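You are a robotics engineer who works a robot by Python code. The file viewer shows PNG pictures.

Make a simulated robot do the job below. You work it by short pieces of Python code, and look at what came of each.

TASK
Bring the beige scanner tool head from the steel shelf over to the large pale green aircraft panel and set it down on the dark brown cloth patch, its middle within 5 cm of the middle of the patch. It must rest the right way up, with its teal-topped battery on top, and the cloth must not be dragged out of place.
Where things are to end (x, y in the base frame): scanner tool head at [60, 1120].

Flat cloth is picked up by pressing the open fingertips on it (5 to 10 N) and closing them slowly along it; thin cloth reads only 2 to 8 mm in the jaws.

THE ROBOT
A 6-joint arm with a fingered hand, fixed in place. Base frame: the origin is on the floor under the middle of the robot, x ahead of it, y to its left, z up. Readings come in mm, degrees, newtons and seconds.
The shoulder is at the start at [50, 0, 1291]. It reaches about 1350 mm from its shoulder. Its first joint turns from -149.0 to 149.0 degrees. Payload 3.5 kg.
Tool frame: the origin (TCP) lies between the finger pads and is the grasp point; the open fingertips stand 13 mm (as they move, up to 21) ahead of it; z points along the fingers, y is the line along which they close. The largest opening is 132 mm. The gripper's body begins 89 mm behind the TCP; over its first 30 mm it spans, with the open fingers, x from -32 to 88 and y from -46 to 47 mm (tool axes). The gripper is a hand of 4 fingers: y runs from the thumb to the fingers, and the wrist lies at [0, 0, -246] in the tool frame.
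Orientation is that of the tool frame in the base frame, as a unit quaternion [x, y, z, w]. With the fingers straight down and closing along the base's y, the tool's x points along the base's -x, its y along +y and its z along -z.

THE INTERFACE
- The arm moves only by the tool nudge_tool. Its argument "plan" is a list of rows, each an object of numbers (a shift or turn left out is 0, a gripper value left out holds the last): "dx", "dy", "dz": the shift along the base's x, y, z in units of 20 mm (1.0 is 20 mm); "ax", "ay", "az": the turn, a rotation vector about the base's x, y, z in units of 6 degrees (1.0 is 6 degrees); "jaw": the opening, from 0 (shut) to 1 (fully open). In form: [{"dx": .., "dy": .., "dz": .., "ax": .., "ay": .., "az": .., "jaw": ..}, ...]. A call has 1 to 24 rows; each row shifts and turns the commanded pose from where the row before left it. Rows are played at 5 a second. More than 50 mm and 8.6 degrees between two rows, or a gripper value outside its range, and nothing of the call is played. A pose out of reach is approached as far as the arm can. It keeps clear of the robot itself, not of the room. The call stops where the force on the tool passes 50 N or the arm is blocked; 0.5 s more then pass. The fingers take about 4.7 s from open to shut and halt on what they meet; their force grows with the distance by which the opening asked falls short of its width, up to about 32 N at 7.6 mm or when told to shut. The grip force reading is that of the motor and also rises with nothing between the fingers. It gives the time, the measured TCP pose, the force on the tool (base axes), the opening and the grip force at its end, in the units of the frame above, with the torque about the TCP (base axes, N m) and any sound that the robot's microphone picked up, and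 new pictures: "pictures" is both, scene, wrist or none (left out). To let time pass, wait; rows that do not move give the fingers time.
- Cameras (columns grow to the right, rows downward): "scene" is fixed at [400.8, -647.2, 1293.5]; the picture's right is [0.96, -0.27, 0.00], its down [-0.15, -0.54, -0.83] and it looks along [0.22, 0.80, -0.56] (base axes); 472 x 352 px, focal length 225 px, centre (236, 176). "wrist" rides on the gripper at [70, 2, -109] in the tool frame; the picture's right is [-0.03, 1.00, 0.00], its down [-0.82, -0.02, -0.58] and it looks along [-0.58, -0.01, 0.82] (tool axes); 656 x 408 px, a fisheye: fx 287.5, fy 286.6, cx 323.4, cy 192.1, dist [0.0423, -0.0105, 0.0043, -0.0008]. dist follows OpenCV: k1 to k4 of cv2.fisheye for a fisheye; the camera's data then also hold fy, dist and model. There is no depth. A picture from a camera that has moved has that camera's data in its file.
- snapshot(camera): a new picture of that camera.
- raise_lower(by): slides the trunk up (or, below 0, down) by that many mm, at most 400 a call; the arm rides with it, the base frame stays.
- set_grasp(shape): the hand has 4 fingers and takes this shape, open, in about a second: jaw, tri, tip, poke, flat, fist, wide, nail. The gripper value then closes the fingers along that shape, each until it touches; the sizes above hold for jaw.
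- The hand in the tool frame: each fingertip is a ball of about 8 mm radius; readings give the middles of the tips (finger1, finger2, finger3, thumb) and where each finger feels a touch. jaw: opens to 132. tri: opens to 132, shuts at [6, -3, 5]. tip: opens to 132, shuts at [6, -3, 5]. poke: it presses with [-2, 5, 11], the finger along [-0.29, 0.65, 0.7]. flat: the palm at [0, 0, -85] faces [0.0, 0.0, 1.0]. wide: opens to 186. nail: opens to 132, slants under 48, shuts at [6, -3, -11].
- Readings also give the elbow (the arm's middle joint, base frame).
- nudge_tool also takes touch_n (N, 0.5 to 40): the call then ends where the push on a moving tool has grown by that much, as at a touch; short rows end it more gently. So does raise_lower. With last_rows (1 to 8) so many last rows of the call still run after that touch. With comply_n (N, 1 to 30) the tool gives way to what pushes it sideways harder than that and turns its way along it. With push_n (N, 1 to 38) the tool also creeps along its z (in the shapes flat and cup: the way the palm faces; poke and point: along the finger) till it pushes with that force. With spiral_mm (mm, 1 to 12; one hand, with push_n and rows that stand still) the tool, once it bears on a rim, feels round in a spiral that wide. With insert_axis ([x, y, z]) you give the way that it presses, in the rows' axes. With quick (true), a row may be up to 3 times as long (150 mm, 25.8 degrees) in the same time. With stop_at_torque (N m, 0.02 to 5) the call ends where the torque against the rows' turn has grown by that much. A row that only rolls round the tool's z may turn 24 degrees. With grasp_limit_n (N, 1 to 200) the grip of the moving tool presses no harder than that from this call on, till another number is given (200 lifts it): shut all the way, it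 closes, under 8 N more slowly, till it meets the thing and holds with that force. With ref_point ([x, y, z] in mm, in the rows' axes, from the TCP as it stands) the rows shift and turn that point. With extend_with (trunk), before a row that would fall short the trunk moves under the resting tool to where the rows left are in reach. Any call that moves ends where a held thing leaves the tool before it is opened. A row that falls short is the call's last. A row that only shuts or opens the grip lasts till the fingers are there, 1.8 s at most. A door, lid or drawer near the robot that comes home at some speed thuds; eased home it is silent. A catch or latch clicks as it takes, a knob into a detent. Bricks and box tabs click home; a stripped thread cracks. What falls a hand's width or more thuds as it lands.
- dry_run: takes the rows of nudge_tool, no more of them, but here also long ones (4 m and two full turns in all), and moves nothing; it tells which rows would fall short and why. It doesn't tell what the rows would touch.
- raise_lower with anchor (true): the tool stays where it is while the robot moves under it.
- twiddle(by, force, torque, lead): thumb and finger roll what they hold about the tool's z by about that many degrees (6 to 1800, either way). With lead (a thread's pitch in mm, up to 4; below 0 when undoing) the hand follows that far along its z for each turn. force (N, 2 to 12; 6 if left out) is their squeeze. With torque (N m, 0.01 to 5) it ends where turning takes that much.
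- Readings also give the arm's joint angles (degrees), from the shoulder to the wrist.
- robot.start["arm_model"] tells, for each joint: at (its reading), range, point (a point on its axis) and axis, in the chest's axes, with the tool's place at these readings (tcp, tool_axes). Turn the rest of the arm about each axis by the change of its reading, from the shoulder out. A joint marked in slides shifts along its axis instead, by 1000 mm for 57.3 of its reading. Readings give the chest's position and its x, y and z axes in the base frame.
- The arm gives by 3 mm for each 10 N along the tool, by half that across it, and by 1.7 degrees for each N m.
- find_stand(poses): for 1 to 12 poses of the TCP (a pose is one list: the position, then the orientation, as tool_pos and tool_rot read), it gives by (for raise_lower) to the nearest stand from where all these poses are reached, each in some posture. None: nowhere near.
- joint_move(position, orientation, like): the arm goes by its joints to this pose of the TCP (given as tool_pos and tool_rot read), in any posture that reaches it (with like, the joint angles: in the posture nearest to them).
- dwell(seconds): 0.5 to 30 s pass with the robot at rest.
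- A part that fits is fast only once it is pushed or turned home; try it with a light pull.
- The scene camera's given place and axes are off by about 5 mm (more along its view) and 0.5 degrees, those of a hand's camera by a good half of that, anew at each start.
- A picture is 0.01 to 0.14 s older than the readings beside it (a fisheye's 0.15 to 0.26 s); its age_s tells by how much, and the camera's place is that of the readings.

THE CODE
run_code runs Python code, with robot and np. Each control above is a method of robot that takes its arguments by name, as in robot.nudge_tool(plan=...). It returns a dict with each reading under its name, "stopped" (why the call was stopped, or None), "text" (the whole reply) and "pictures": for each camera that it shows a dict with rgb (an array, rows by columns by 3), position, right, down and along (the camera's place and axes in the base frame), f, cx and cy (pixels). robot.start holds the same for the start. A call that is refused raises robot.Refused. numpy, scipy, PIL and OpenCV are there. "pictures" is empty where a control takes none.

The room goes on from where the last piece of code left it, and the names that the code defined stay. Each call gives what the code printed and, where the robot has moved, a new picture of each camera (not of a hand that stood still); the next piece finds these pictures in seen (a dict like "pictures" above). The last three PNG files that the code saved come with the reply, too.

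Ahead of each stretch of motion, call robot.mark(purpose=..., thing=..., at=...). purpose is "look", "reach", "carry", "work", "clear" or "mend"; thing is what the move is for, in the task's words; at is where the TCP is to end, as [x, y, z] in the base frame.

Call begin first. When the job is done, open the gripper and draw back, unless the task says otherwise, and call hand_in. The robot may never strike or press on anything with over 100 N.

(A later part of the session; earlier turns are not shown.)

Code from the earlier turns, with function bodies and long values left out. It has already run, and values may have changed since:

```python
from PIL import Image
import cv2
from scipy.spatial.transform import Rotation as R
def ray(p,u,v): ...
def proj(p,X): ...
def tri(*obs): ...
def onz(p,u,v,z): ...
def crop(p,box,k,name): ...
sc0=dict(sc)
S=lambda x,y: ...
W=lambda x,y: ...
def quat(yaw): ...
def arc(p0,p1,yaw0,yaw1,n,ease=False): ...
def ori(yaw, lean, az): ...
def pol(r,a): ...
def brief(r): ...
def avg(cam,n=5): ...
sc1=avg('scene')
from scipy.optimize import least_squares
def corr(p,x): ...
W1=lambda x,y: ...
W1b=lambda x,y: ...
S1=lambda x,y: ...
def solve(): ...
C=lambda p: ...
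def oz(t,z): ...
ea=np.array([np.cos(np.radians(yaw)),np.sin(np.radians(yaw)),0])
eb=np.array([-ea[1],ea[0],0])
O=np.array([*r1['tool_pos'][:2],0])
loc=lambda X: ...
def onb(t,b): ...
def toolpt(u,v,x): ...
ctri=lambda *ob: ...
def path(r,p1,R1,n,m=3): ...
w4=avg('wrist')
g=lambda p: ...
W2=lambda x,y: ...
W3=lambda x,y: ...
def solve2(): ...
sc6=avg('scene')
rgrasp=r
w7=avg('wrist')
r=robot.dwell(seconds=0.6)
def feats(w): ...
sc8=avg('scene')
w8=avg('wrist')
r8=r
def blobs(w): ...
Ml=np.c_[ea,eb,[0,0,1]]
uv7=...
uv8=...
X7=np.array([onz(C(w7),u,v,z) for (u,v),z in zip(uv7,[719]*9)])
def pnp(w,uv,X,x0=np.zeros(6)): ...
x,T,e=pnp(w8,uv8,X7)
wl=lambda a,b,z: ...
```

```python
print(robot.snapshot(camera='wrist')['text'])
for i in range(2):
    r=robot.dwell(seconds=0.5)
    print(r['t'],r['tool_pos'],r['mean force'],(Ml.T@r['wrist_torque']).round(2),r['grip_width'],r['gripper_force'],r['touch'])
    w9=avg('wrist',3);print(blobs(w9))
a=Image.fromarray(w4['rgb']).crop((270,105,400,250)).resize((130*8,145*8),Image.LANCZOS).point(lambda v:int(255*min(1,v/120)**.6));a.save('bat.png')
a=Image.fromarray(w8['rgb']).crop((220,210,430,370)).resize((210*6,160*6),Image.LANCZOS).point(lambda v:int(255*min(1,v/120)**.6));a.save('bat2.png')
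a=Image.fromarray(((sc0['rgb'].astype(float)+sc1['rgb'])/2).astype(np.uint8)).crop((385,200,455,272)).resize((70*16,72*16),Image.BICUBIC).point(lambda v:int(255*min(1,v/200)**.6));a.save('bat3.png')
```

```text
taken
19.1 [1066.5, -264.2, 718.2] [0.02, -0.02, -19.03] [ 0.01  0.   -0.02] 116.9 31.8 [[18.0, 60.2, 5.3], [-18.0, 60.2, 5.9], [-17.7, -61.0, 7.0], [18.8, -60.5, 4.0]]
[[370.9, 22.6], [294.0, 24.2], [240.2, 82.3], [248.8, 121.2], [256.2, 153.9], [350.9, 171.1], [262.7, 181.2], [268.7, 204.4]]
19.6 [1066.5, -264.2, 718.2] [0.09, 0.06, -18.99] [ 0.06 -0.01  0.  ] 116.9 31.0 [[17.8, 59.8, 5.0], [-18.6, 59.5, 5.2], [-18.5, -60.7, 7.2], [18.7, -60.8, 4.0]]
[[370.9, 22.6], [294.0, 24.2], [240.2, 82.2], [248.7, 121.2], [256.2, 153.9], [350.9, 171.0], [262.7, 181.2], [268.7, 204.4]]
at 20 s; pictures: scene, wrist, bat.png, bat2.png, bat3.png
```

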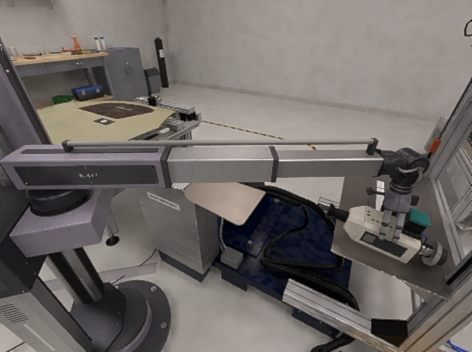

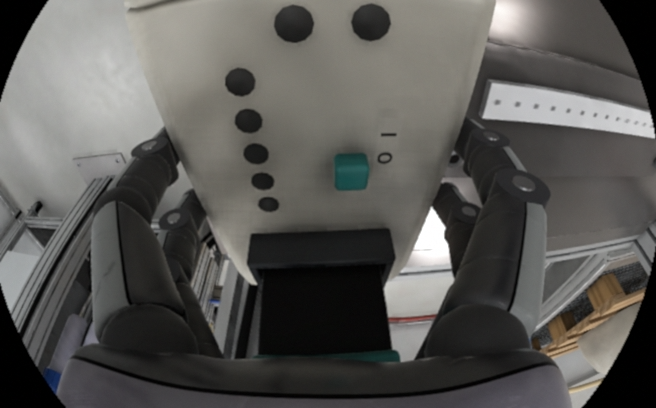

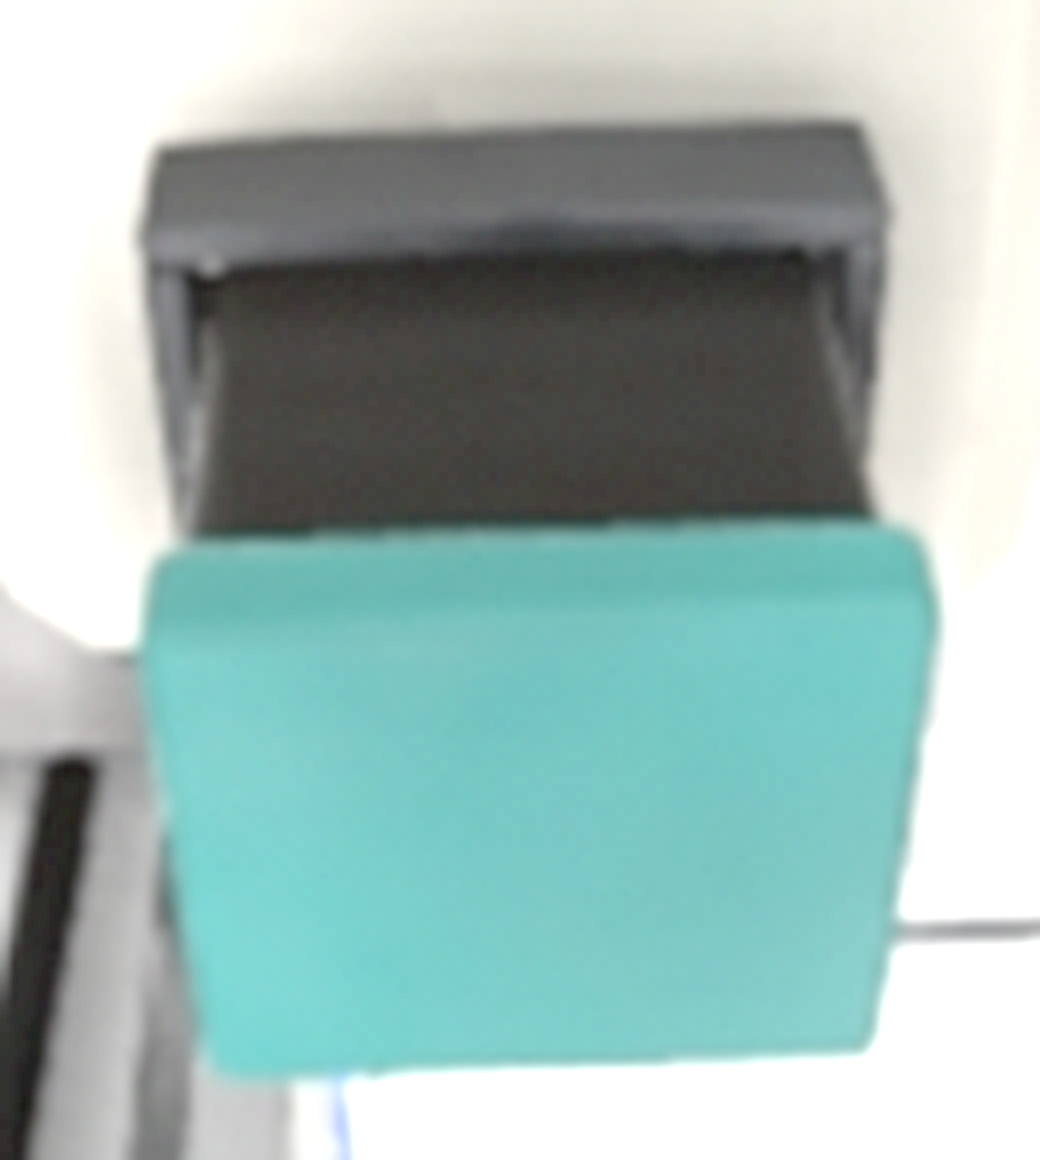

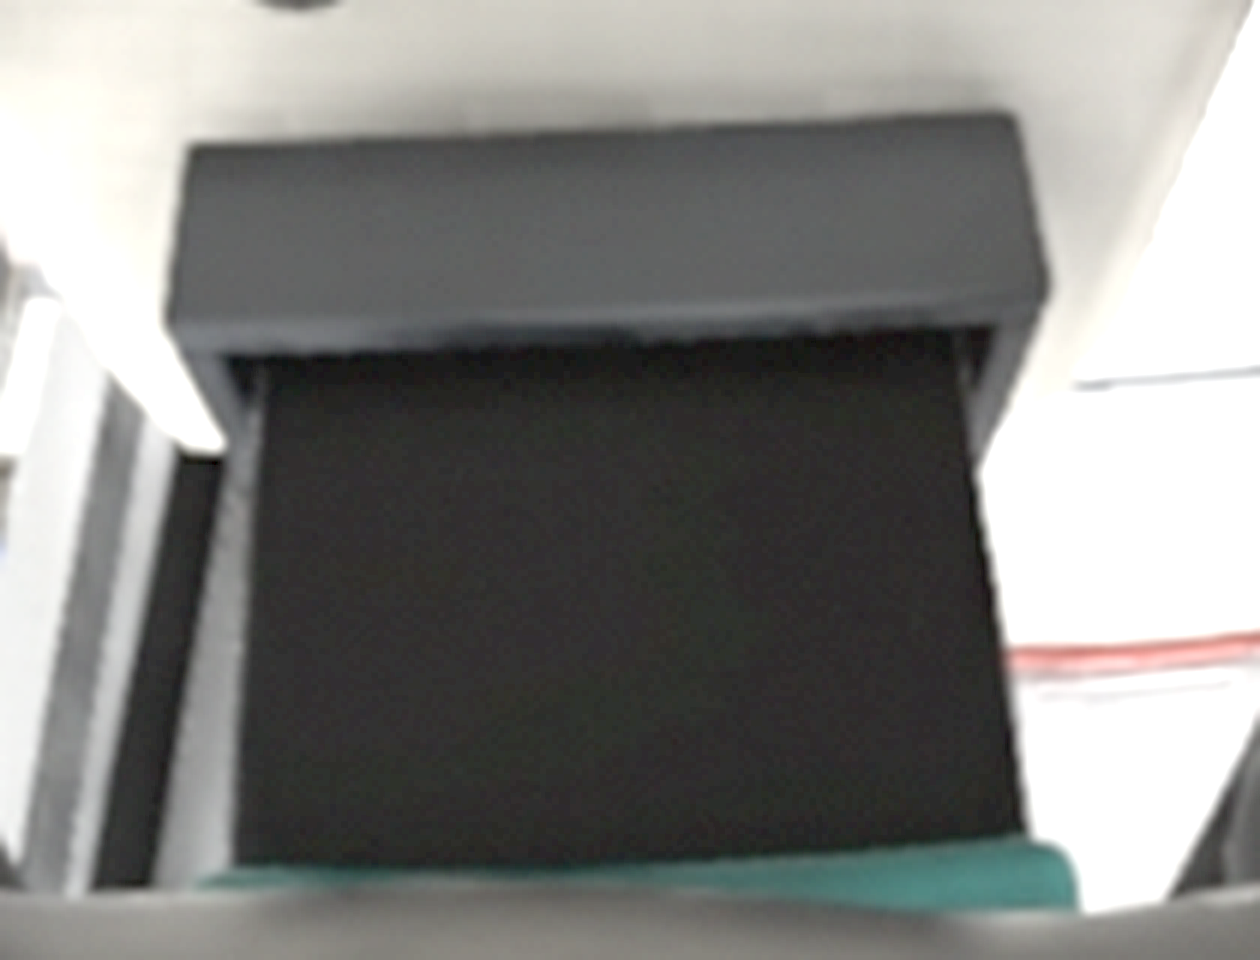

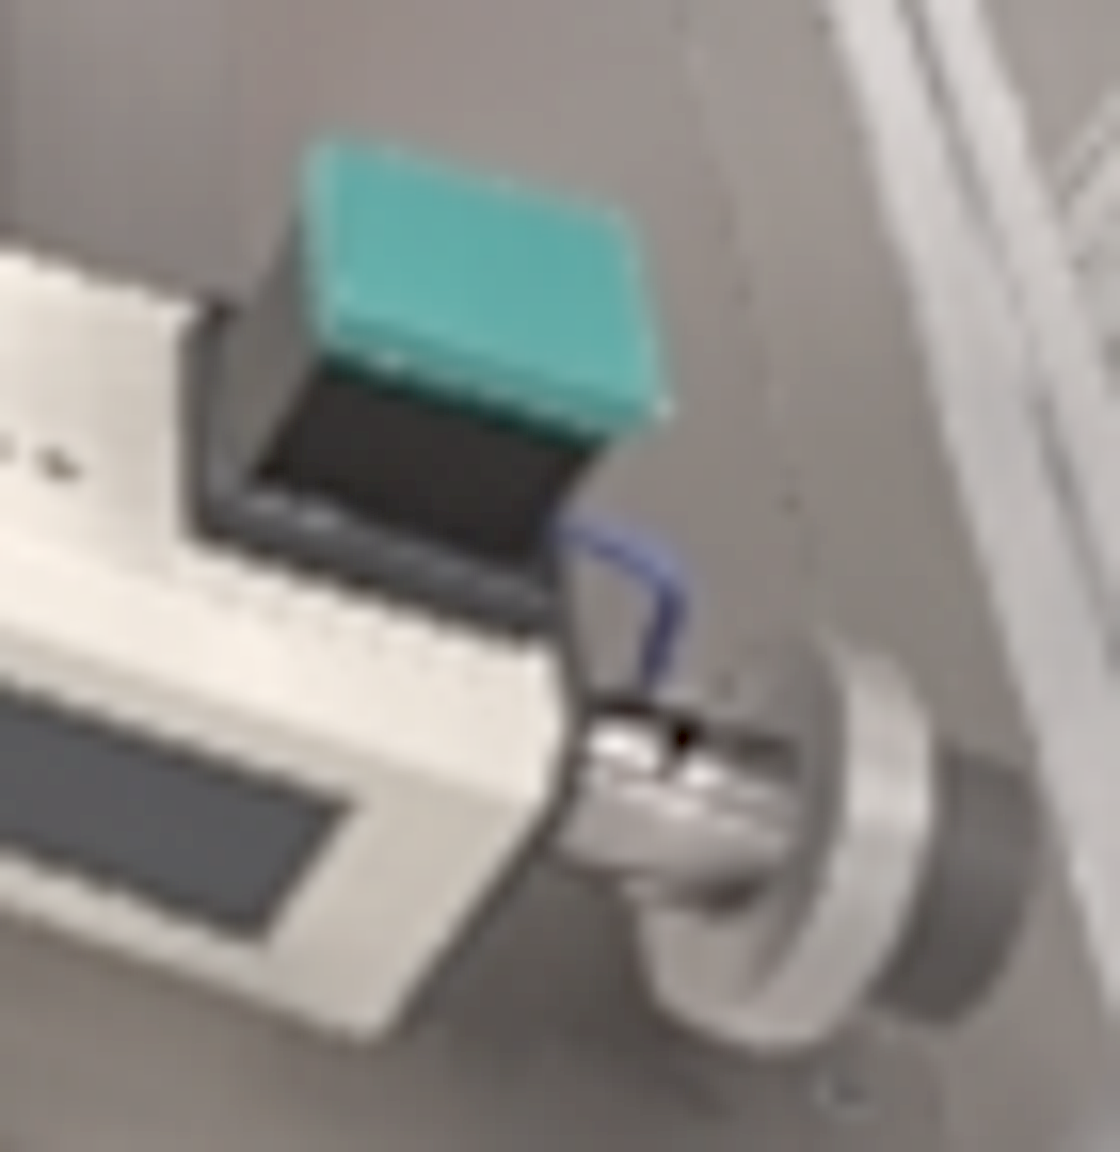

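```python
def dots(w):
    L=np.array(blobs(w));L=L[np.argsort(L[:,1])]
    top=L[:2];top=top[np.argsort(top[:,0])];rest=L[2:];rest=rest[rest[:,0]<305]
    return np.r_[top,rest]
def state(r):
    w=avg('wrist',3);uv=dots(w)
    print('t',r['t'],r['stopped'],'tcp',loc(np.array(r['tool_pos'])),'F',(Ml.T@r.get('mean force',r['contact_force'])).round(2),'T',(Ml.T@r['wrist_torque']).round(2),r['grip_width'],r['gripper_force'],r['trunk travel left (down, up)'],r['chest position'][2])
    print('  tips',r['fingertips'],'touch',r.get('touch'))
    print('  uv',uv.tolist())
    if len(uv)==7:
        x,T,e=pnp(w,uv,X7[:7]);print('  shift',(Ml.T@x[:3]).round(1),'rot',np.degrees(Ml.T@x[3:]).round(1),round(e,2))
    return w
robot.mark(purpose='mend',thing='scanner tool head',at=[1065,-264,688])
r=robot.raise_lower(by=-26,touch_n=40);print(r['text'])
r=robot.dwell(seconds=0.5);w10=state(r)
```

```text
t: 21.7
tool_pos: [1064.8, -264.9, 708.5]
tool_rot: [0.383, 0.921, -0.021, 0.075]
contact_force: [-0.6, 0.3, -15.6]
wrist_torque: [-0.13, -0.18, -0.03]
grip_width: 116.4
gripper_force: 32.1
shape: jaw
fingertips: [[18.7, 64.8, 6.5], [-18.2, 64.3, 5.5], [-18.2, -65.1, 6.5], [19.0, -65.9, 6.5]]
touch: [[18.2, 59.0, 6.0], [-18.8, 59.7, 5.5], [-18.5, -61.2, 5.3], [19.6, -60.8, 1.8]]
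joint angles: [13.7, 0.0, 15.2, 15.4, -3.8, -81.8, -58.4]
elbow: [936.1, -219.3, 954.3]
trunk travel left (down, up): [-614.0, 356.0]
chest position: [0.4, -0.1, 953.5]
chest axes: [[1.0, 0.0, -0.0014], [0.0, 1.0, 0.0003], [0.0014, -0.0003, 1.0]]
stopped: the force on the tool changed by as much as was asked; the commanded pose is now the measured one
t 22.2 None tcp [138.1  32.1 708.8] F [ -0.47  -0.32 -15.6 ] T [ 0.08 -0.25  0.01] 116.4 31.9 [-614.0, 356.0] 953.9
  tips [[18.7, 64.8, 6.5], [-18.2, 64.3, 5.5], [-18.2, -65.1, 6.5], [19.0, -65.9, 6.5]] touch [[17.3, 59.2, 5.6], [-18.7, 59.4, 5.1], [-18.0, -60.9, 4.9], [19.5, -61.4, 2.6]]
  uv [[293.8, 16.9], [367.6, 15.9], [241.4, 73.9], [248.7, 113.8], [255.6, 148.1], [261.9, 177.3], [267.8, 202.2]]
  shift [ 1.7  0.3 -0.8] rot [-1.   0.6 -0.3] 0.29
at 22 s; pictures: scene, wrist
```

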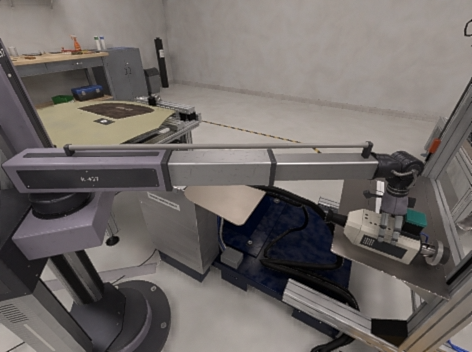

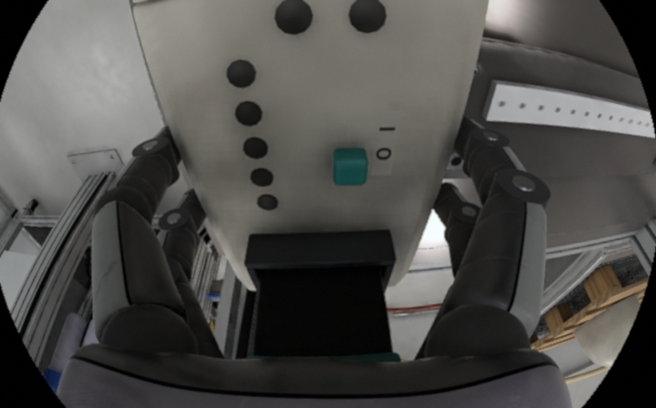

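```python
robot.mark(purpose='mend',thing='scanner tool head',at=[1065,-265,691])
r=robot.raise_lower(by=-5);print(r['tool_pos'],r['contact_force'],r['tool_rot'])
Rg=R.from_rotvec(eb*np.radians(-6))*R.from_quat(quat(-45.1))
G=O+139*ea+32.6*eb
plan=[dict(jaw=1.0)]+path(r,G,Rg,2,0)
r=robot.nudge_tool(plan=plan);brief(r)
if r['grip_width']>130 and not r['stopped']:
    r=robot.raise_lower(by=691-r['tool_pos'][2],touch_n=5);print(r['text'])
w11=state(r)
```

```text
[1065.5, -265.2, 706.2] [3.3, -0.8, 14.8] [0.382, 0.921, -0.024, 0.078]
stopped None
t 26.2
tool_pos [1066.1, -264.8, 711.1]
tool_rot [0.382, 0.922, -0.02, 0.068]
contact_force [-0.2, 0.0, 0.4]
wrist_torque [-0.02, 0.01, -0.01]
grip_width 131.7
gripper_force 0.1
joint angles [13.8, 0.0, 15.3, 15.5, -3.5, -82.7, -58.5]
trunk travel left (down, up) [-619.0, 351.0]
t: 27.9
tool_pos: [1066.5, -263.5, 690.9]
tool_rot: [0.383, 0.921, -0.019, 0.067]
contact_force: [0.0, -0.2, 0.7]
wrist_torque: [0.02, 0.0, 0.0]
grip_width: 131.7
gripper_force: 0.0
shape: jaw
fingertips: [[17.7, 73.7, 5.0], [-17.9, 72.8, 5.9], [-18.4, -73.3, 6.0], [19.3, -74.2, 4.8]]
joint angles: [13.8, 0.0, 15.3, 15.5, -3.4, -82.7, -58.5]
elbow: [945.2, -219.5, 931.8]
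trunk travel left (down, up): [-599.0, 371.0]
chest position: [0.3, 0.4, 935.2]
chest axes: [[1.0, 0.0, 0.0], [0.0, 1.0, 0.0], [0.0, 0.0, 1.0]]
t 27.9 None tcp [138.1  34.4 690.9] F [ 0.14 -0.14  0.7 ] T [0.01 0.01 0.  ] 131.7 0.0 [-599.0, 371.0] 935.2
  tips [[17.7, 73.7, 5.0], [-17.9, 72.8, 5.9], [-18.4, -73.3, 6.0], [19.3, -74.2, 4.8]] touch None
  uv [[290.8, 30.2], [379.0, 28.9], [230.3, 97.6], [239.9, 142.1], [249.1, 179.4], [257.0, 209.5], [264.1, 234.8]]
  shift [ 2.9  1.4 -1.2] rot [-1.3  0.  -0.3] 0.32
at 28 s; pictures: scene, wrist
```

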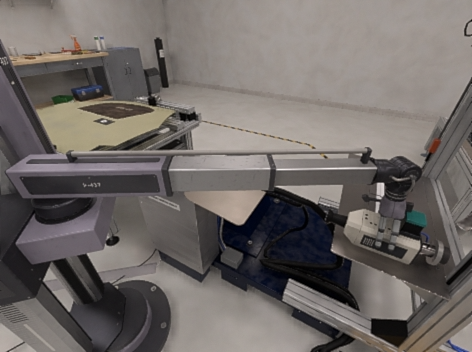

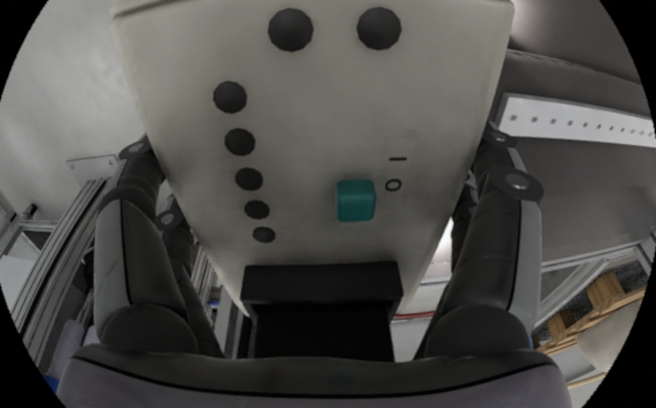

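```python
d=ea*4/20
r=robot.nudge_tool(plan=[dict(dx=float(d[0]),dy=float(d[1]),jaw=0.0),dict(jaw=0.0)]+[dict()]*5);state(r)
r=robot.dwell(seconds=1.5);state(r)
r=robot.dwell(seconds=1.5);w12=state(r);rgrasp2=r
robot.mark(purpose='carry',thing='scanner tool head',at=[1069,-266,960])
r=robot.raise_lower(by=12,touch_n=40);state(r)
r=robot.dwell(seconds=0.5);w13=state(r)
```

```text
t 29.4 None tcp [142.9  32.4 690.7] F [-0.49  0.16  0.56] T [-0.02  0.01  0.05] 117.0 31.9 [-599.0, 371.0] 935.3
  tips [[18.0, 66.0, 4.8], [-17.2, 66.1, 5.5], [-17.2, -65.4, 6.0], [19.3, -64.6, 5.9]] touch [[17.8, 62.3, 3.8], [-18.5, 62.0, 5.1], [-18.2, -60.2, 5.7], [18.6, -60.4, 3.1]]
  uv [[292.9, 15.8], [384.1, 15.4], [229.6, 83.2], [239.2, 130.5], [248.6, 170.1], [256.7, 202.4], [263.9, 228.8]]
  shift [3.4 1.9 0.2] rot [ 2.3 -0.4 -0.4] 0.92
t 30.9 None tcp [142.8  32.5 690.7] F [-0.48 -0.57  1.89] T [ 0.01 -0.01  0.06] 116.9 32.2 [-599.0, 371.0] 935.3
  tips [[18.0, 66.0, 4.8], [-17.2, 66.1, 5.5], [-17.2, -65.4, 6.0], [19.3, -64.6, 5.9]] touch [[18.1, 62.1, 4.0], [-18.0, 61.7, 5.4], [-17.2, -59.2, 5.6], [18.6, -59.9, -21.0]]
  uv [[293.8, 15.8], [384.9, 15.3], [230.2, 83.0], [239.9, 130.3], [249.0, 170.0], [257.1, 202.4], [264.3, 228.8]]
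  shift [3.4 2.  0.2] rot [ 2.3 -0.4 -0.4] 1.06
t 32.4 None tcp [142.8  32.5 690.7] F [-0.49 -0.7   2.13] T [0.01 0.01 0.05] 117.0 32.5 [-599.0, 371.0] 935.3
  tips [[18.0, 66.0, 4.8], [-17.2, 66.1, 5.5], [-17.2, -65.4, 6.0], [19.3, -64.6, 5.9]] touch [[17.8, 62.0, 3.9], [-17.9, 61.8, 4.9], [-17.5, -59.6, 5.6], [18.8, -59.3, -21.4]]
  uv [[293.7, 15.8], [384.9, 15.4], [230.3, 83.0], [239.9, 130.2], [249.0, 169.9], [257.2, 202.4], [264.3, 228.7]]
  shift [3.4 2.2 0.2] rot [ 2.6 -0.4 -0.4] 1.01
t 34.2 None tcp [144.7  33.6 705.8] F [  0.14   0.28 -20.1 ] T [-0.06  0.03 -0.03] 117.0 31.9 [-611.0, 359.0] 951.5
  tips [[18.0, 66.0, 4.8], [-17.2, 66.1, 5.5], [-17.2, -65.4, 6.0], [19.3, -64.6, 5.9]] touch [[17.4, 62.6, 3.4], [-17.8, 61.5, 3.2], [-18.5, -60.3, 5.5], [18.5, -59.8, 3.7]]
  uv [[294.4, 16.1], [385.1, 15.6], [231.1, 83.2], [240.6, 130.2], [249.7, 169.5], [257.5, 201.6], [264.8, 227.9]]
  shift [ 4.   3.6 15.2] rot [ 1.7  0.2 -0.6] 0.99
t 34.7 None tcp [144.6  33.7 705.9] F [  0.08   0.18 -19.71] T [0.02 0.01 0.  ] 117.0 31.7 [-611.0, 359.0] 951.5
  tips [[18.0, 66.0, 4.8], [-17.2, 66.1, 5.5], [-17.2, -65.4, 6.0], [19.3, -64.6, 5.9]] touch [[18.1, 61.7, 4.1], [-17.9, 62.5, 4.8], [-18.6, -59.8, 5.8], [18.6, -60.1, 3.0]]
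  uv [[294.4, 16.1], [385.1, 15.7], [231.1, 83.2], [240.7, 130.3], [249.8, 169.5], [257.6, 201.6], [264.8, 227.9]]
  shift [ 4.   3.7 15.3] rot [ 1.8  0.2 -0.6] 0.93
at 35 s; pictures: scene, wrist
```

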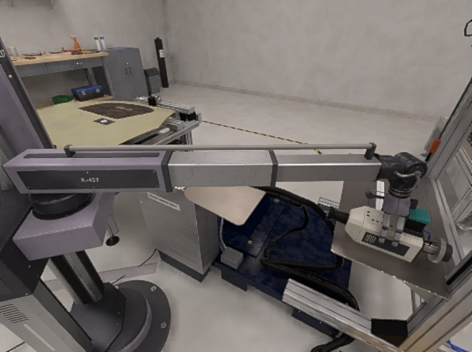

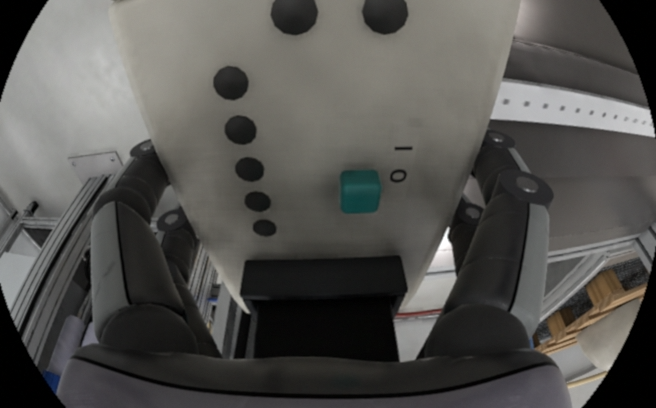

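```python
sc13=avg('scene',8);cs=C(sc13);uvref=dots(w13)
crop(sc13,(60,85,210,150),9,'panel.png')
foot=onz(cs,338/3,724/3,5);print('foot',foot, onz(cs,235/3,661/3,5))
for z in (500,600,700,750,800): print(z,(proj(cs,[foot[0],foot[1],z])*3).round(),((proj(cs,[60,1120,z])-[60,85])*9).round())
for z in (700,750,780,800):
    print(z,[onz(cs,20+u/6,70+v/6,z)[:2].round().tolist() for u,v in [(352,231),(583,294),(806,243),(545,198),(930,245),(335,528),(505,308),(1045,228),(790,160)]])
```

```text
foot [-140.6  614.1    5. ] [-431.8  910.2    5. ]
500 [[262. 556.]] [[645. 535.]]
600 [[243. 514.]] [[615. 428.]]
700 [[221. 467.]] [[583. 314.]]
750 [[210. 442.]] [[566. 254.]]
800 [[198. 415.]] [[549. 192.]]
700 [[-338.0, 1503.0], [4.0, 1155.0], [267.0, 1290.0], [-108.0, 1604.0], [429.0, 1238.0], [-123.0, 582.0], [-80.0, 1128.0], [589.0, 1272.0], [237.0, 1731.0]]
750 [[-276.0, 1323.0], [37.0, 1004.0], [278.0, 1127.0], [-65.0, 1415.0], [426.0, 1079.0], [-79.0, 479.0], [-40.0, 978.0], [574.0, 1111.0], [251.0, 1531.0]]
780 [[-239.0, 1214.0], [57.0, 913.0], [285.0, 1029.0], [-39.0, 1302.0], [425.0, 984.0], [-52.0, 417.0], [-15.0, 889.0], [564.0, 1014.0], [259.0, 1411.0]]
800 [[-214.0, 1142.0], [70.0, 852.0], [289.0, 964.0], [-22.0, 1226.0], [424.0, 921.0], [-35.0, 375.0], [1.0, 829.0], [558.0, 950.0], [264.0, 1331.0]]
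at 35 s; pictures: panel.png
```

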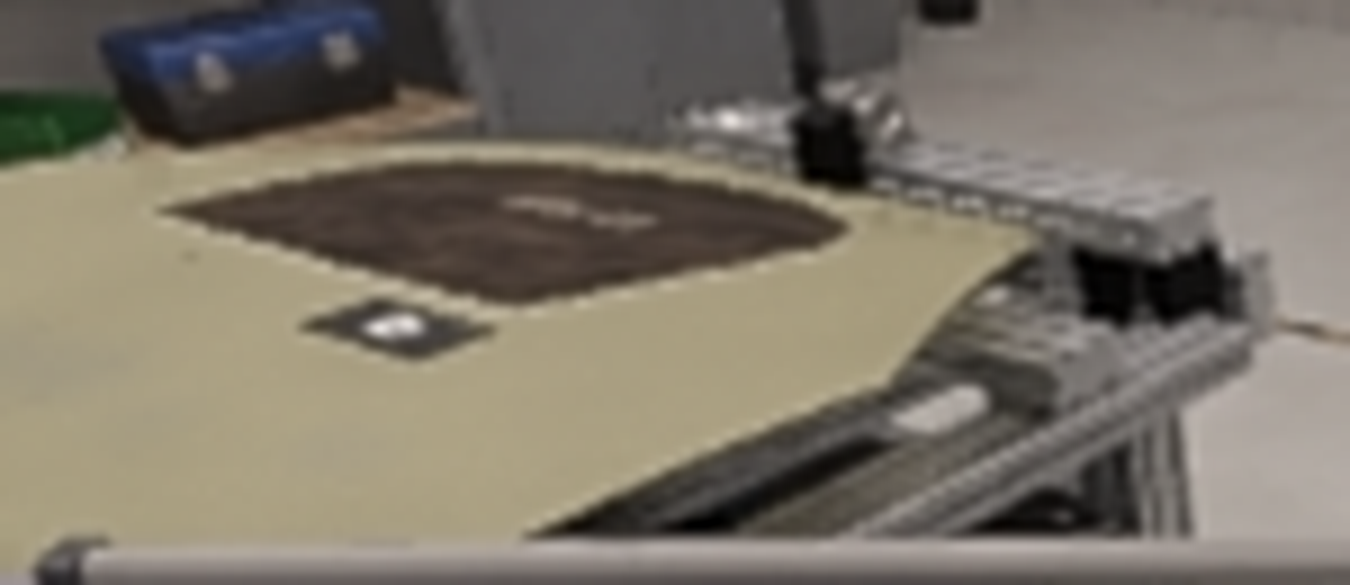

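```python
robot.mark(purpose='carry',thing='scanner tool head',at=[62,1122,940])
r=robot.raise_lower(by=940-r['tool_pos'][2],touch_n=25)
def hold(r):
    w=avg('wrist',3);uv=dots(w);e=np.abs(uv-uvref).max() if uv.shape==uvref.shape else 99
    print(r['t'],r['stopped'],r['tool_pos'],r['tool_rot'],r['contact_force'],r['wrist_torque'],r['grip_width'],'slip px',round(e,1),r['trunk travel left (down, up)'])
    return e<4 and not r['stopped']
def azim(p): return np.degrees(np.arctan2(p[1],p[0]-50))
def swing(r,p1,dyaw,n,m=3):
    plan=path(r,p1,R.from_euler('z',dyaw,degrees=True)*R.from_quat(r['tool_rot']),n,m)
    d=robot.dry_run(plan=plan)['text'].split('\n')[0];print(d,max(np.hypot(q['dx'],q['dy'])*20 for q in plan))
    return plan,d.startswith('every')
if hold(r):
    plan,ok=swing(r,pol(1075,29),40,24)
    if ok:
        r=robot.nudge_tool(plan=plan);hold(r)
```

```text
50.3 None [1070.4, -268.0, 938.9] [0.382, 0.922, -0.02, 0.066] [-0.5, -1.0, -19.8] [0.03, 0.02, 0.02] 117.0 slip px 1.6 [-845.0, 125.0]
every row is in reach 38.99794905132151
55.6 None [989.2, 521.7, 938.9] [0.044, 0.997, 0.004, 0.07] [-0.6, 0.0, -19.3] [0.0, 0.02, 0.0] 117.0 slip px 2.0 [-845.0, 125.0]
at 56 s; pictures: scene, wrist
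```

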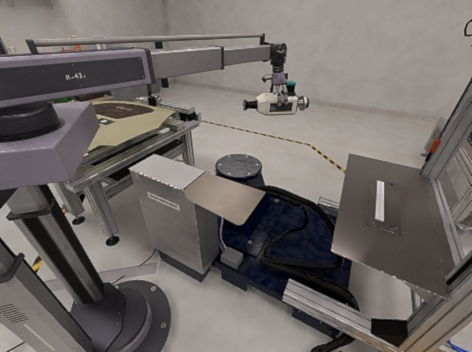

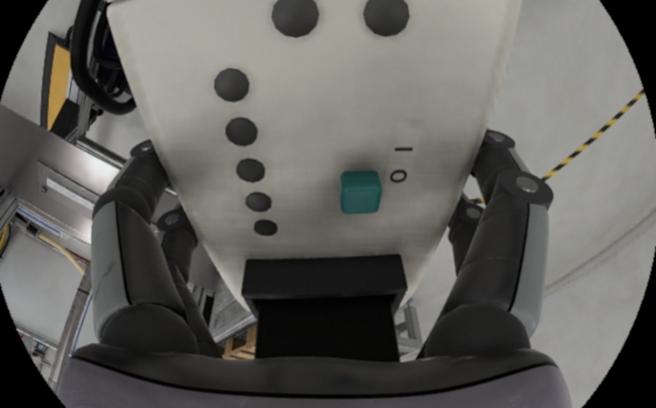

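```python
plan,ok=swing(r,pol(1108,74),40,24)
if not ok: plan,ok=swing(r,pol(1108,74),40,23)
if ok:
    r=robot.nudge_tool(plan=plan);hold(r)
    w14=avg('wrist');sc14=avg('scene');r14=r
    crop(w14,(0,0,656,408),2,'w14.png');crop(sc14,(60,40,240,160),7,'s14.png')
```

```text
would fall short: row 16 (row 16: the arm is stretched; short by 10.0 mm and 0.0 degrees; another posture of the arm reaches the last pose; with extend_with the robot looks for a place from which the rows are in reach) 41.3011534355164
would fall short: row 16 (row 16: the arm is stretched; short by 11.0 mm and 1.0 degrees; another posture of the arm reaches the last pose; with extend_with the robot looks for a place from which the rows are in reach) 43.359675010473104
at 56 s; pictures: scene, wrist
```

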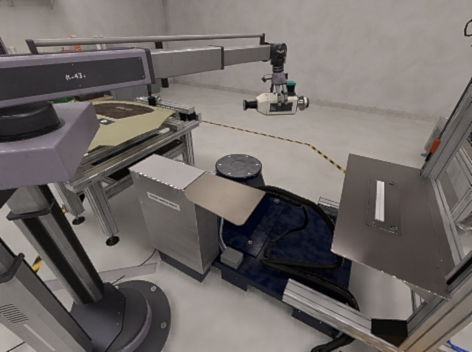

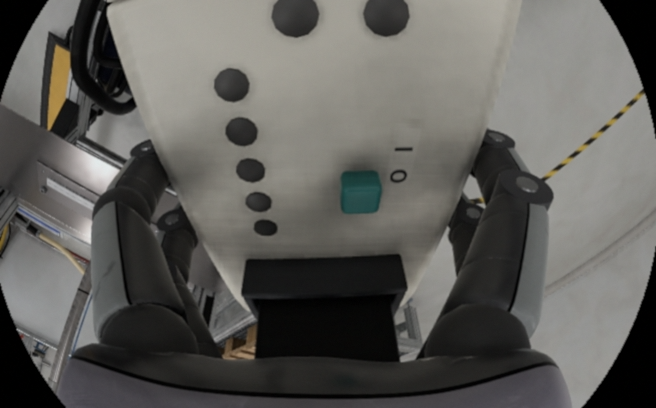

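```python
print(r['joint angles'])
for rad,az_,dy_,n,m in [(1108,74,40,22,3),(1108,74,40,24,2),(1108,72,40,24,3),(1090,74,40,24,3),(1075,74,40,24,3),(1090,73,40,24,3),(1090,72,40,24,3),(1090,71,38,24,3),(1060,74,40,24,3),(1100,70,38,24,3)]:
    print(rad,az_,dy_,n,m,end=' ');swing(r,pol(rad,az_),dy_,n,m)
```

```text
[-30.0, 0.0, 16.0, 16.2, -4.1, -82.8, -54.7]
1108 74 40 22 3 would fall short: row 16 (row 16: the arm is stretched; short by 12.0 mm and 1.0 degrees; another posture of the arm reaches the last pose; with extend_with the robot looks for a place from which the rows are in reach) 45.63414345660881
1108 74 40 24 2 every row is in reach 39.45645463311837
1108 72 40 24 3 every row is in reach 39.46649152701521
1090 74 40 24 3 would fall short: row 16 (row 16: the arm is stretched; short by 10.0 mm and 0.0 degrees; another posture of the arm reaches the last pose; with extend_with the robot looks for a place from which the rows are in reach) 40.66855379389784
1075 74 40 24 3 would fall short: row 16 (row 16: the arm can't take that pose from this posture; short by 10.0 mm and 0.0 degrees; another posture of the arm reaches the last pose; with extend_with the robot looks for a place from which the rows are in reach) 40.15478905020838
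1090 73 40 24 3 every row is in reach 39.7641914396164
1090 72 40 24 3 every row is in reach 38.85982943463384
1090 71 38 24 3 every row is in reach 37.95546845092593
1060 74 40 24 3 every row is in reach 40.08815168204364
1100 70 38 24 3 every row is in reach 37.37146833380872
at 56 s; pictures: scene, wrist
```

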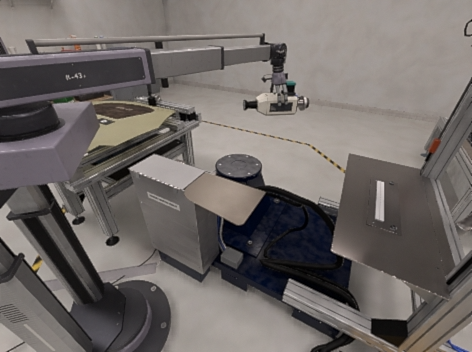

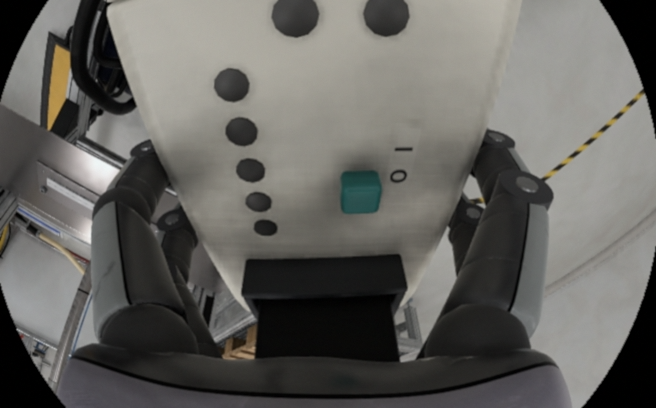

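```python
plan,ok=swing(r,pol(1108,72),40,24)
if ok:
    r=robot.nudge_tool(plan=plan);hold(r)
    w14=avg('wrist');sc14=avg('scene');r14=r
    crop(w14,(0,0,656,408),2,'w14.png');crop(sc14,(60,40,240,160),7,'s14.png')
```

```text
every row is in reach 39.46649152701521
60.9 None [392.6, 1055.4, 940.1] [-0.3, 0.951, 0.027, 0.065] [-0.3, -0.1, -20.2] [-0.05, 0.01, 0.03] 117.0 slip px 1.8 [-845.0, 125.0]
at 61 s; pictures: scene, wrist, w14.png, s14.png
```

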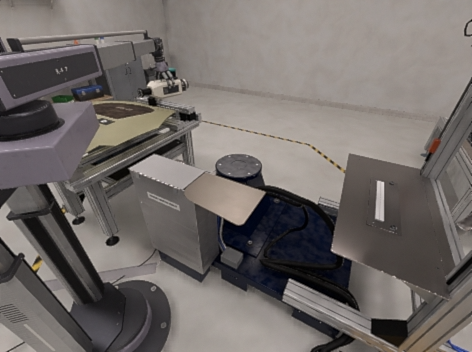

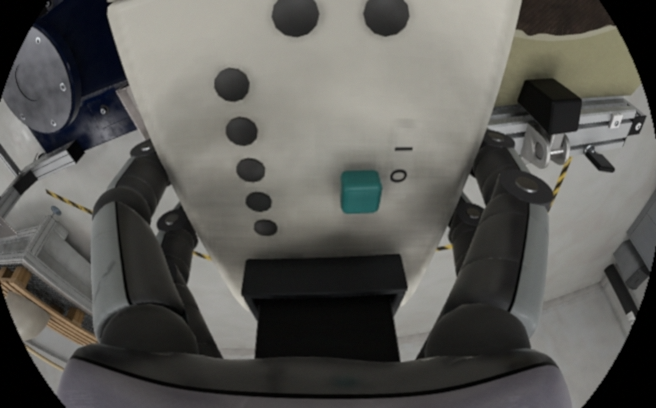

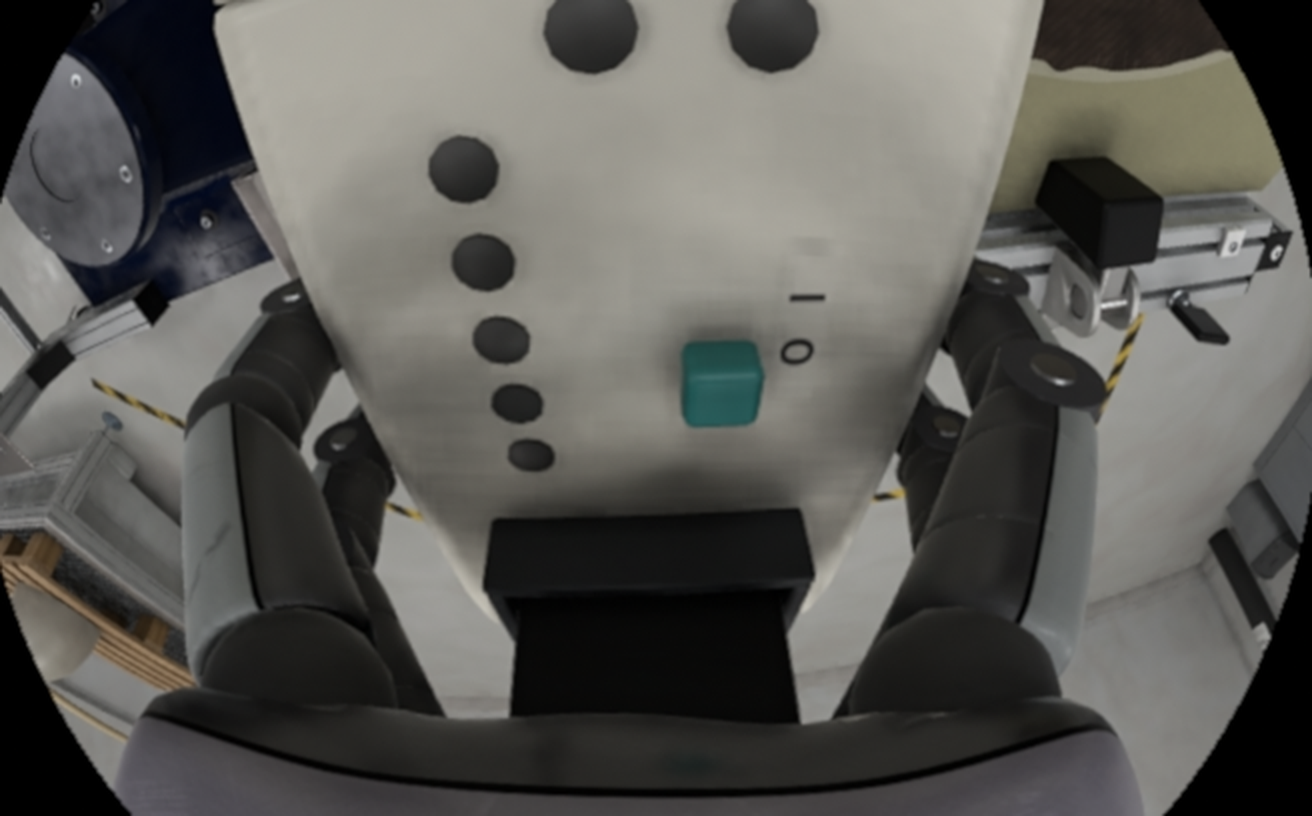

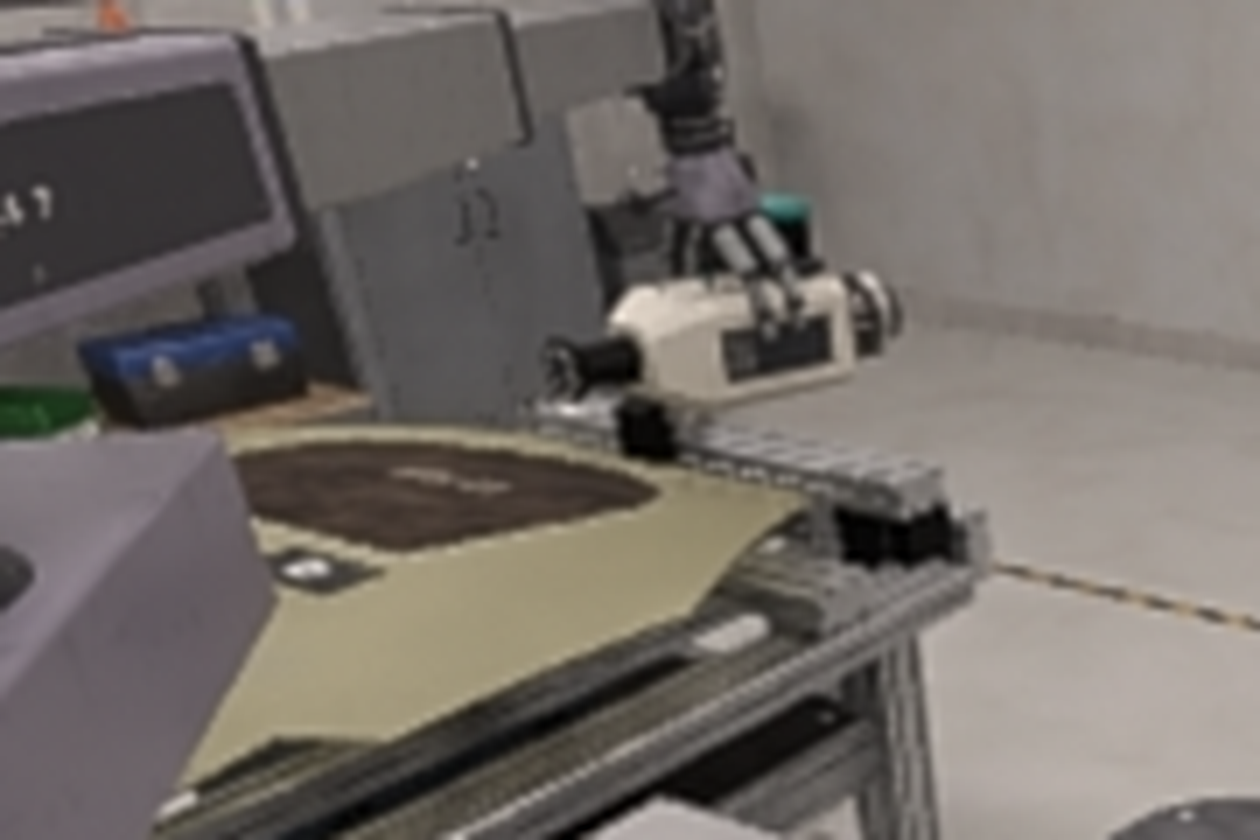

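```python
Pn=lambda x,y:(sc13,60+x/9,85+y/9)
W14=lambda x,y:(w14,x/2,y/2)
print('block bottom',ctri(Pn(800,178),W14(1105,157)),ctri(Pn(835,187),W14(1052,160)))
print('block top',ctri(Pn(793,120),W14(1162,198)),ctri(Pn(828,126),W14(1108,203)))
print('beam end',ctri(Pn(680,120),W14(1262,205)))
out=[(160,210),(250,190),(330,175),(420,164),(520,162),(620,170),(700,182),(780,198),(825,214),(850,230),(815,245),(700,268),(600,288),(520,303),(480,300),(400,277),(300,250),(230,230)]
from PIL import ImageDraw
im=Image.fromarray(w14['rgb']).resize((1312,816));big=Image.new('RGB',(700,700));big.paste(im.crop((800,0,1312,400)),(0,300));dr=ImageDraw.Draw(big)
for z,col in ((720,'red'),(745,'yellow'),(770,'lime'),(795,'cyan')):
    Q=np.array([oz(Pn(*q),z) for q in out]);m=cv2.moments(Q[:,:2].astype(np.float32))
    print(z,'centroid',round(m['m10']/m['m00']),round(m['m01']/m['m00']),'bbox',(Q.min(0)+Q.max(0))/2, 'bbox45',Ml@((Q@Ml).min(0)+(Q@Ml).max(0))/2,np.ptp(Q@Ml,axis=0))
    uv=proj(C(w14),Q)*2+[-800,300];dr.line([tuple(q) for q in uv]+[tuple(uv[0])],fill=col)
big.save('ov.png')
```

```text
block bottom (array([ 233.6, 1298.9,  746.4]), [0.3, 0.3]) (array([ 263.8, 1270.3,  744.3]), [0.4, 0.4])
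block top (array([ 234.5, 1303.4,  797.1]), [2.9, 2.9]) (array([ 265.1, 1274.4,  796.9]), [2.4, 2.4])
beam end (array([ 130.3, 1449.2,  761.6]), [6.1, 6.1])
720 centroid -13 1326 bbox [ -24.45 1315.75  720.  ] bbox45 [ -12.69169279 1338.70829232  720.        ] [573.40405751 310.07858249   0.        ]
745 centroid 5 1240 bbox [  -6.05 1230.35  745.  ] bbox45 [   5.25609312 1252.32514954  745.        ] [548.52867568 296.57274016   0.        ]
770 centroid 23 1155 bbox [  12.45 1144.95  770.  ] bbox45 [  23.22844271 1165.96701057  770.        ] [523.51187788 283.13698877   0.        ]
795 centroid 41 1069 bbox [  30.9 1059.6  795. ] bbox45 [  41.10079992 1079.55974422  795.        ] [498.7078211  269.62991233   0.        ]
at 61 s; pictures: ov.png
```

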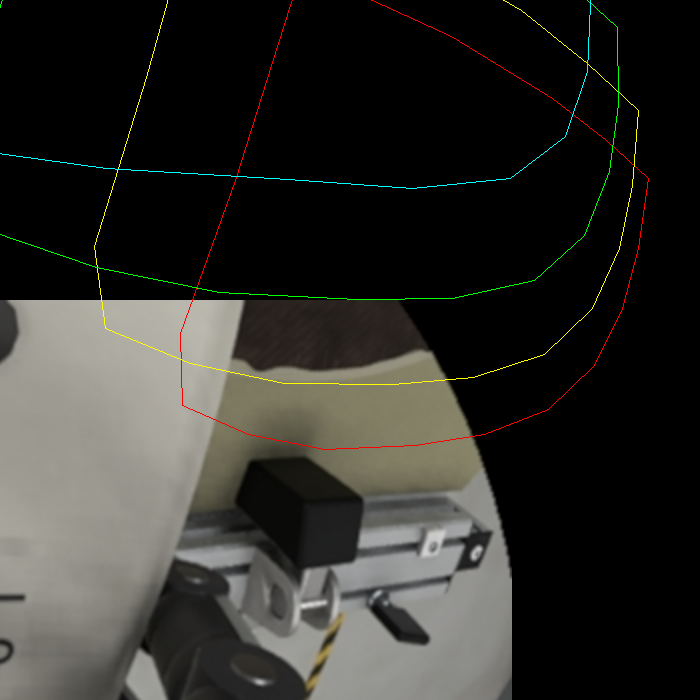

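```python
ep=np.array([1,1,0])/2**.5;eq=np.array([1,-1,0])/2**.5
pq=lambda X:np.array([X@ep,X@eq,X[2]]).round(1)
print('target',pq(np.array([60,1120,775.])))
def hit(t,w,poly):
    poly=np.array(poly,float);best=None
    for z in np.arange(690,810,.5):
        X=oz(t,z);u,v=proj(C(w),X)[0]*2
        if poly[0,0]<=u<=poly[-1,0]:
            e=abs(v-np.interp(u,poly[:,0],poly[:,1]))
            if best is None or e<best[0]:best=(round(e,1),pq(X),round(u))
    return best
rim=[(1032,58),(1060,68),(1090,67),(1125,71),(1165,65),(1195,57),(1228,50)]
for q in out[3:9]: print(q,hit(Pn(*q),w14,rim))
for z in (715,725,735,745):
    print(z,'edge',[pq(oz(W14(*q),z)).tolist() for q in [(992,211),(1170,196),(1260,190)]],'corner',pq(oz(Pn(1045,232),z)),pq(oz(Pn(870,198),z)),'near',pq(onz(cs,20+335/6,70+528/6,z)),pq(onz(cs,20+90/6,70+428/6,z)))
for z in (760,770,780,790):
    print(z,[pq(oz(Pn(*q),z))[:2].tolist() for q in [(302,328),(378,299),(497,330),(420,360),(160,210),(490,304)]])
t14=R.from_quat(r['tool_rot']).apply(r['fingertips'])+r['tool_pos'];print((proj(cs,t14)-[60,40])*7)
crop(sc6,(0,85,210,190),7,'panelall.png')
```

```text
target [ 834.4 -749.5  775. ]
(420, 164) None
(520, 162) None
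(620, 170) (np.float64(124.4), array([ 929.9, -787.6,  787.5]), 1228)
(700, 182) (np.float64(0.3), array([1016. , -802.1,  753. ]), 1184)
(780, 198) (np.float64(0.2), array([1025.2, -714.7,  750. ]), 1074)
(825, 214) (np.float64(55.2), array([1060.7, -704.2,  728. ]), 1033)
715 edge [[1134.5, -690.3, 715.0], [1133.9, -862.0, 715.0], [1131.8, -985.7, 715.0]] corner [1149.8 -532.1  715. ] [1143.8 -736.9  715. ] near [ 312.3 -467.2  715. ] [ 310.8 -868.5  715. ]
725 edge [[1128.5, -683.9, 725.0], [1128.0, -850.2, 725.0], [1125.9, -970.1, 725.0]] corner [1126.9 -510.2  725. ] [1121.  -711.5  725. ] near [ 303.9 -446.3  725. ] [ 302.4 -840.8  725. ]
735 edge [[1122.6, -677.5, 735.0], [1122.1, -838.6, 735.0], [1120.1, -954.5, 735.0]] corner [1104.1 -488.2  735. ] [1098.3 -686.   735. ] near [ 295.4 -425.5  735. ] [ 294. -813.  735.]
745 edge [[1116.7, -671.2, 745.0], [1116.2, -826.8, 745.0], [1114.3, -938.9, 745.0]] corner [1081.3 -466.3  745. ] [1075.6 -660.5  745. ] near [ 287.  -404.7  745. ] [ 285.7 -785.3  745. ]
760 [[613.1, -750.5], [678.3, -757.9], [680.2, -625.9], [615.6, -622.0], [722.5, -1105.6], [712.8, -676.7]]
770 [[598.3, -722.6], [662.3, -729.9], [664.3, -600.4], [600.8, -596.4], [705.7, -1071.0], [696.2, -650.3]]
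780 [[583.6, -694.7], [646.4, -701.8], [648.3, -574.9], [586.0, -571.0], [688.9, -1036.5], [679.6, -623.7]]
790 [[568.9, -666.9], [630.4, -673.8], [632.3, -549.3], [571.3, -545.5], [672.1, -1002.0], [663.0, -597.2]]
[[689.24958789 315.03432133]
 [717.7341663  304.70143808]
 [800.66235288 326.55776682]
 [770.53954447 338.55350724]]
at 61 s; pictures: panelall.png
```

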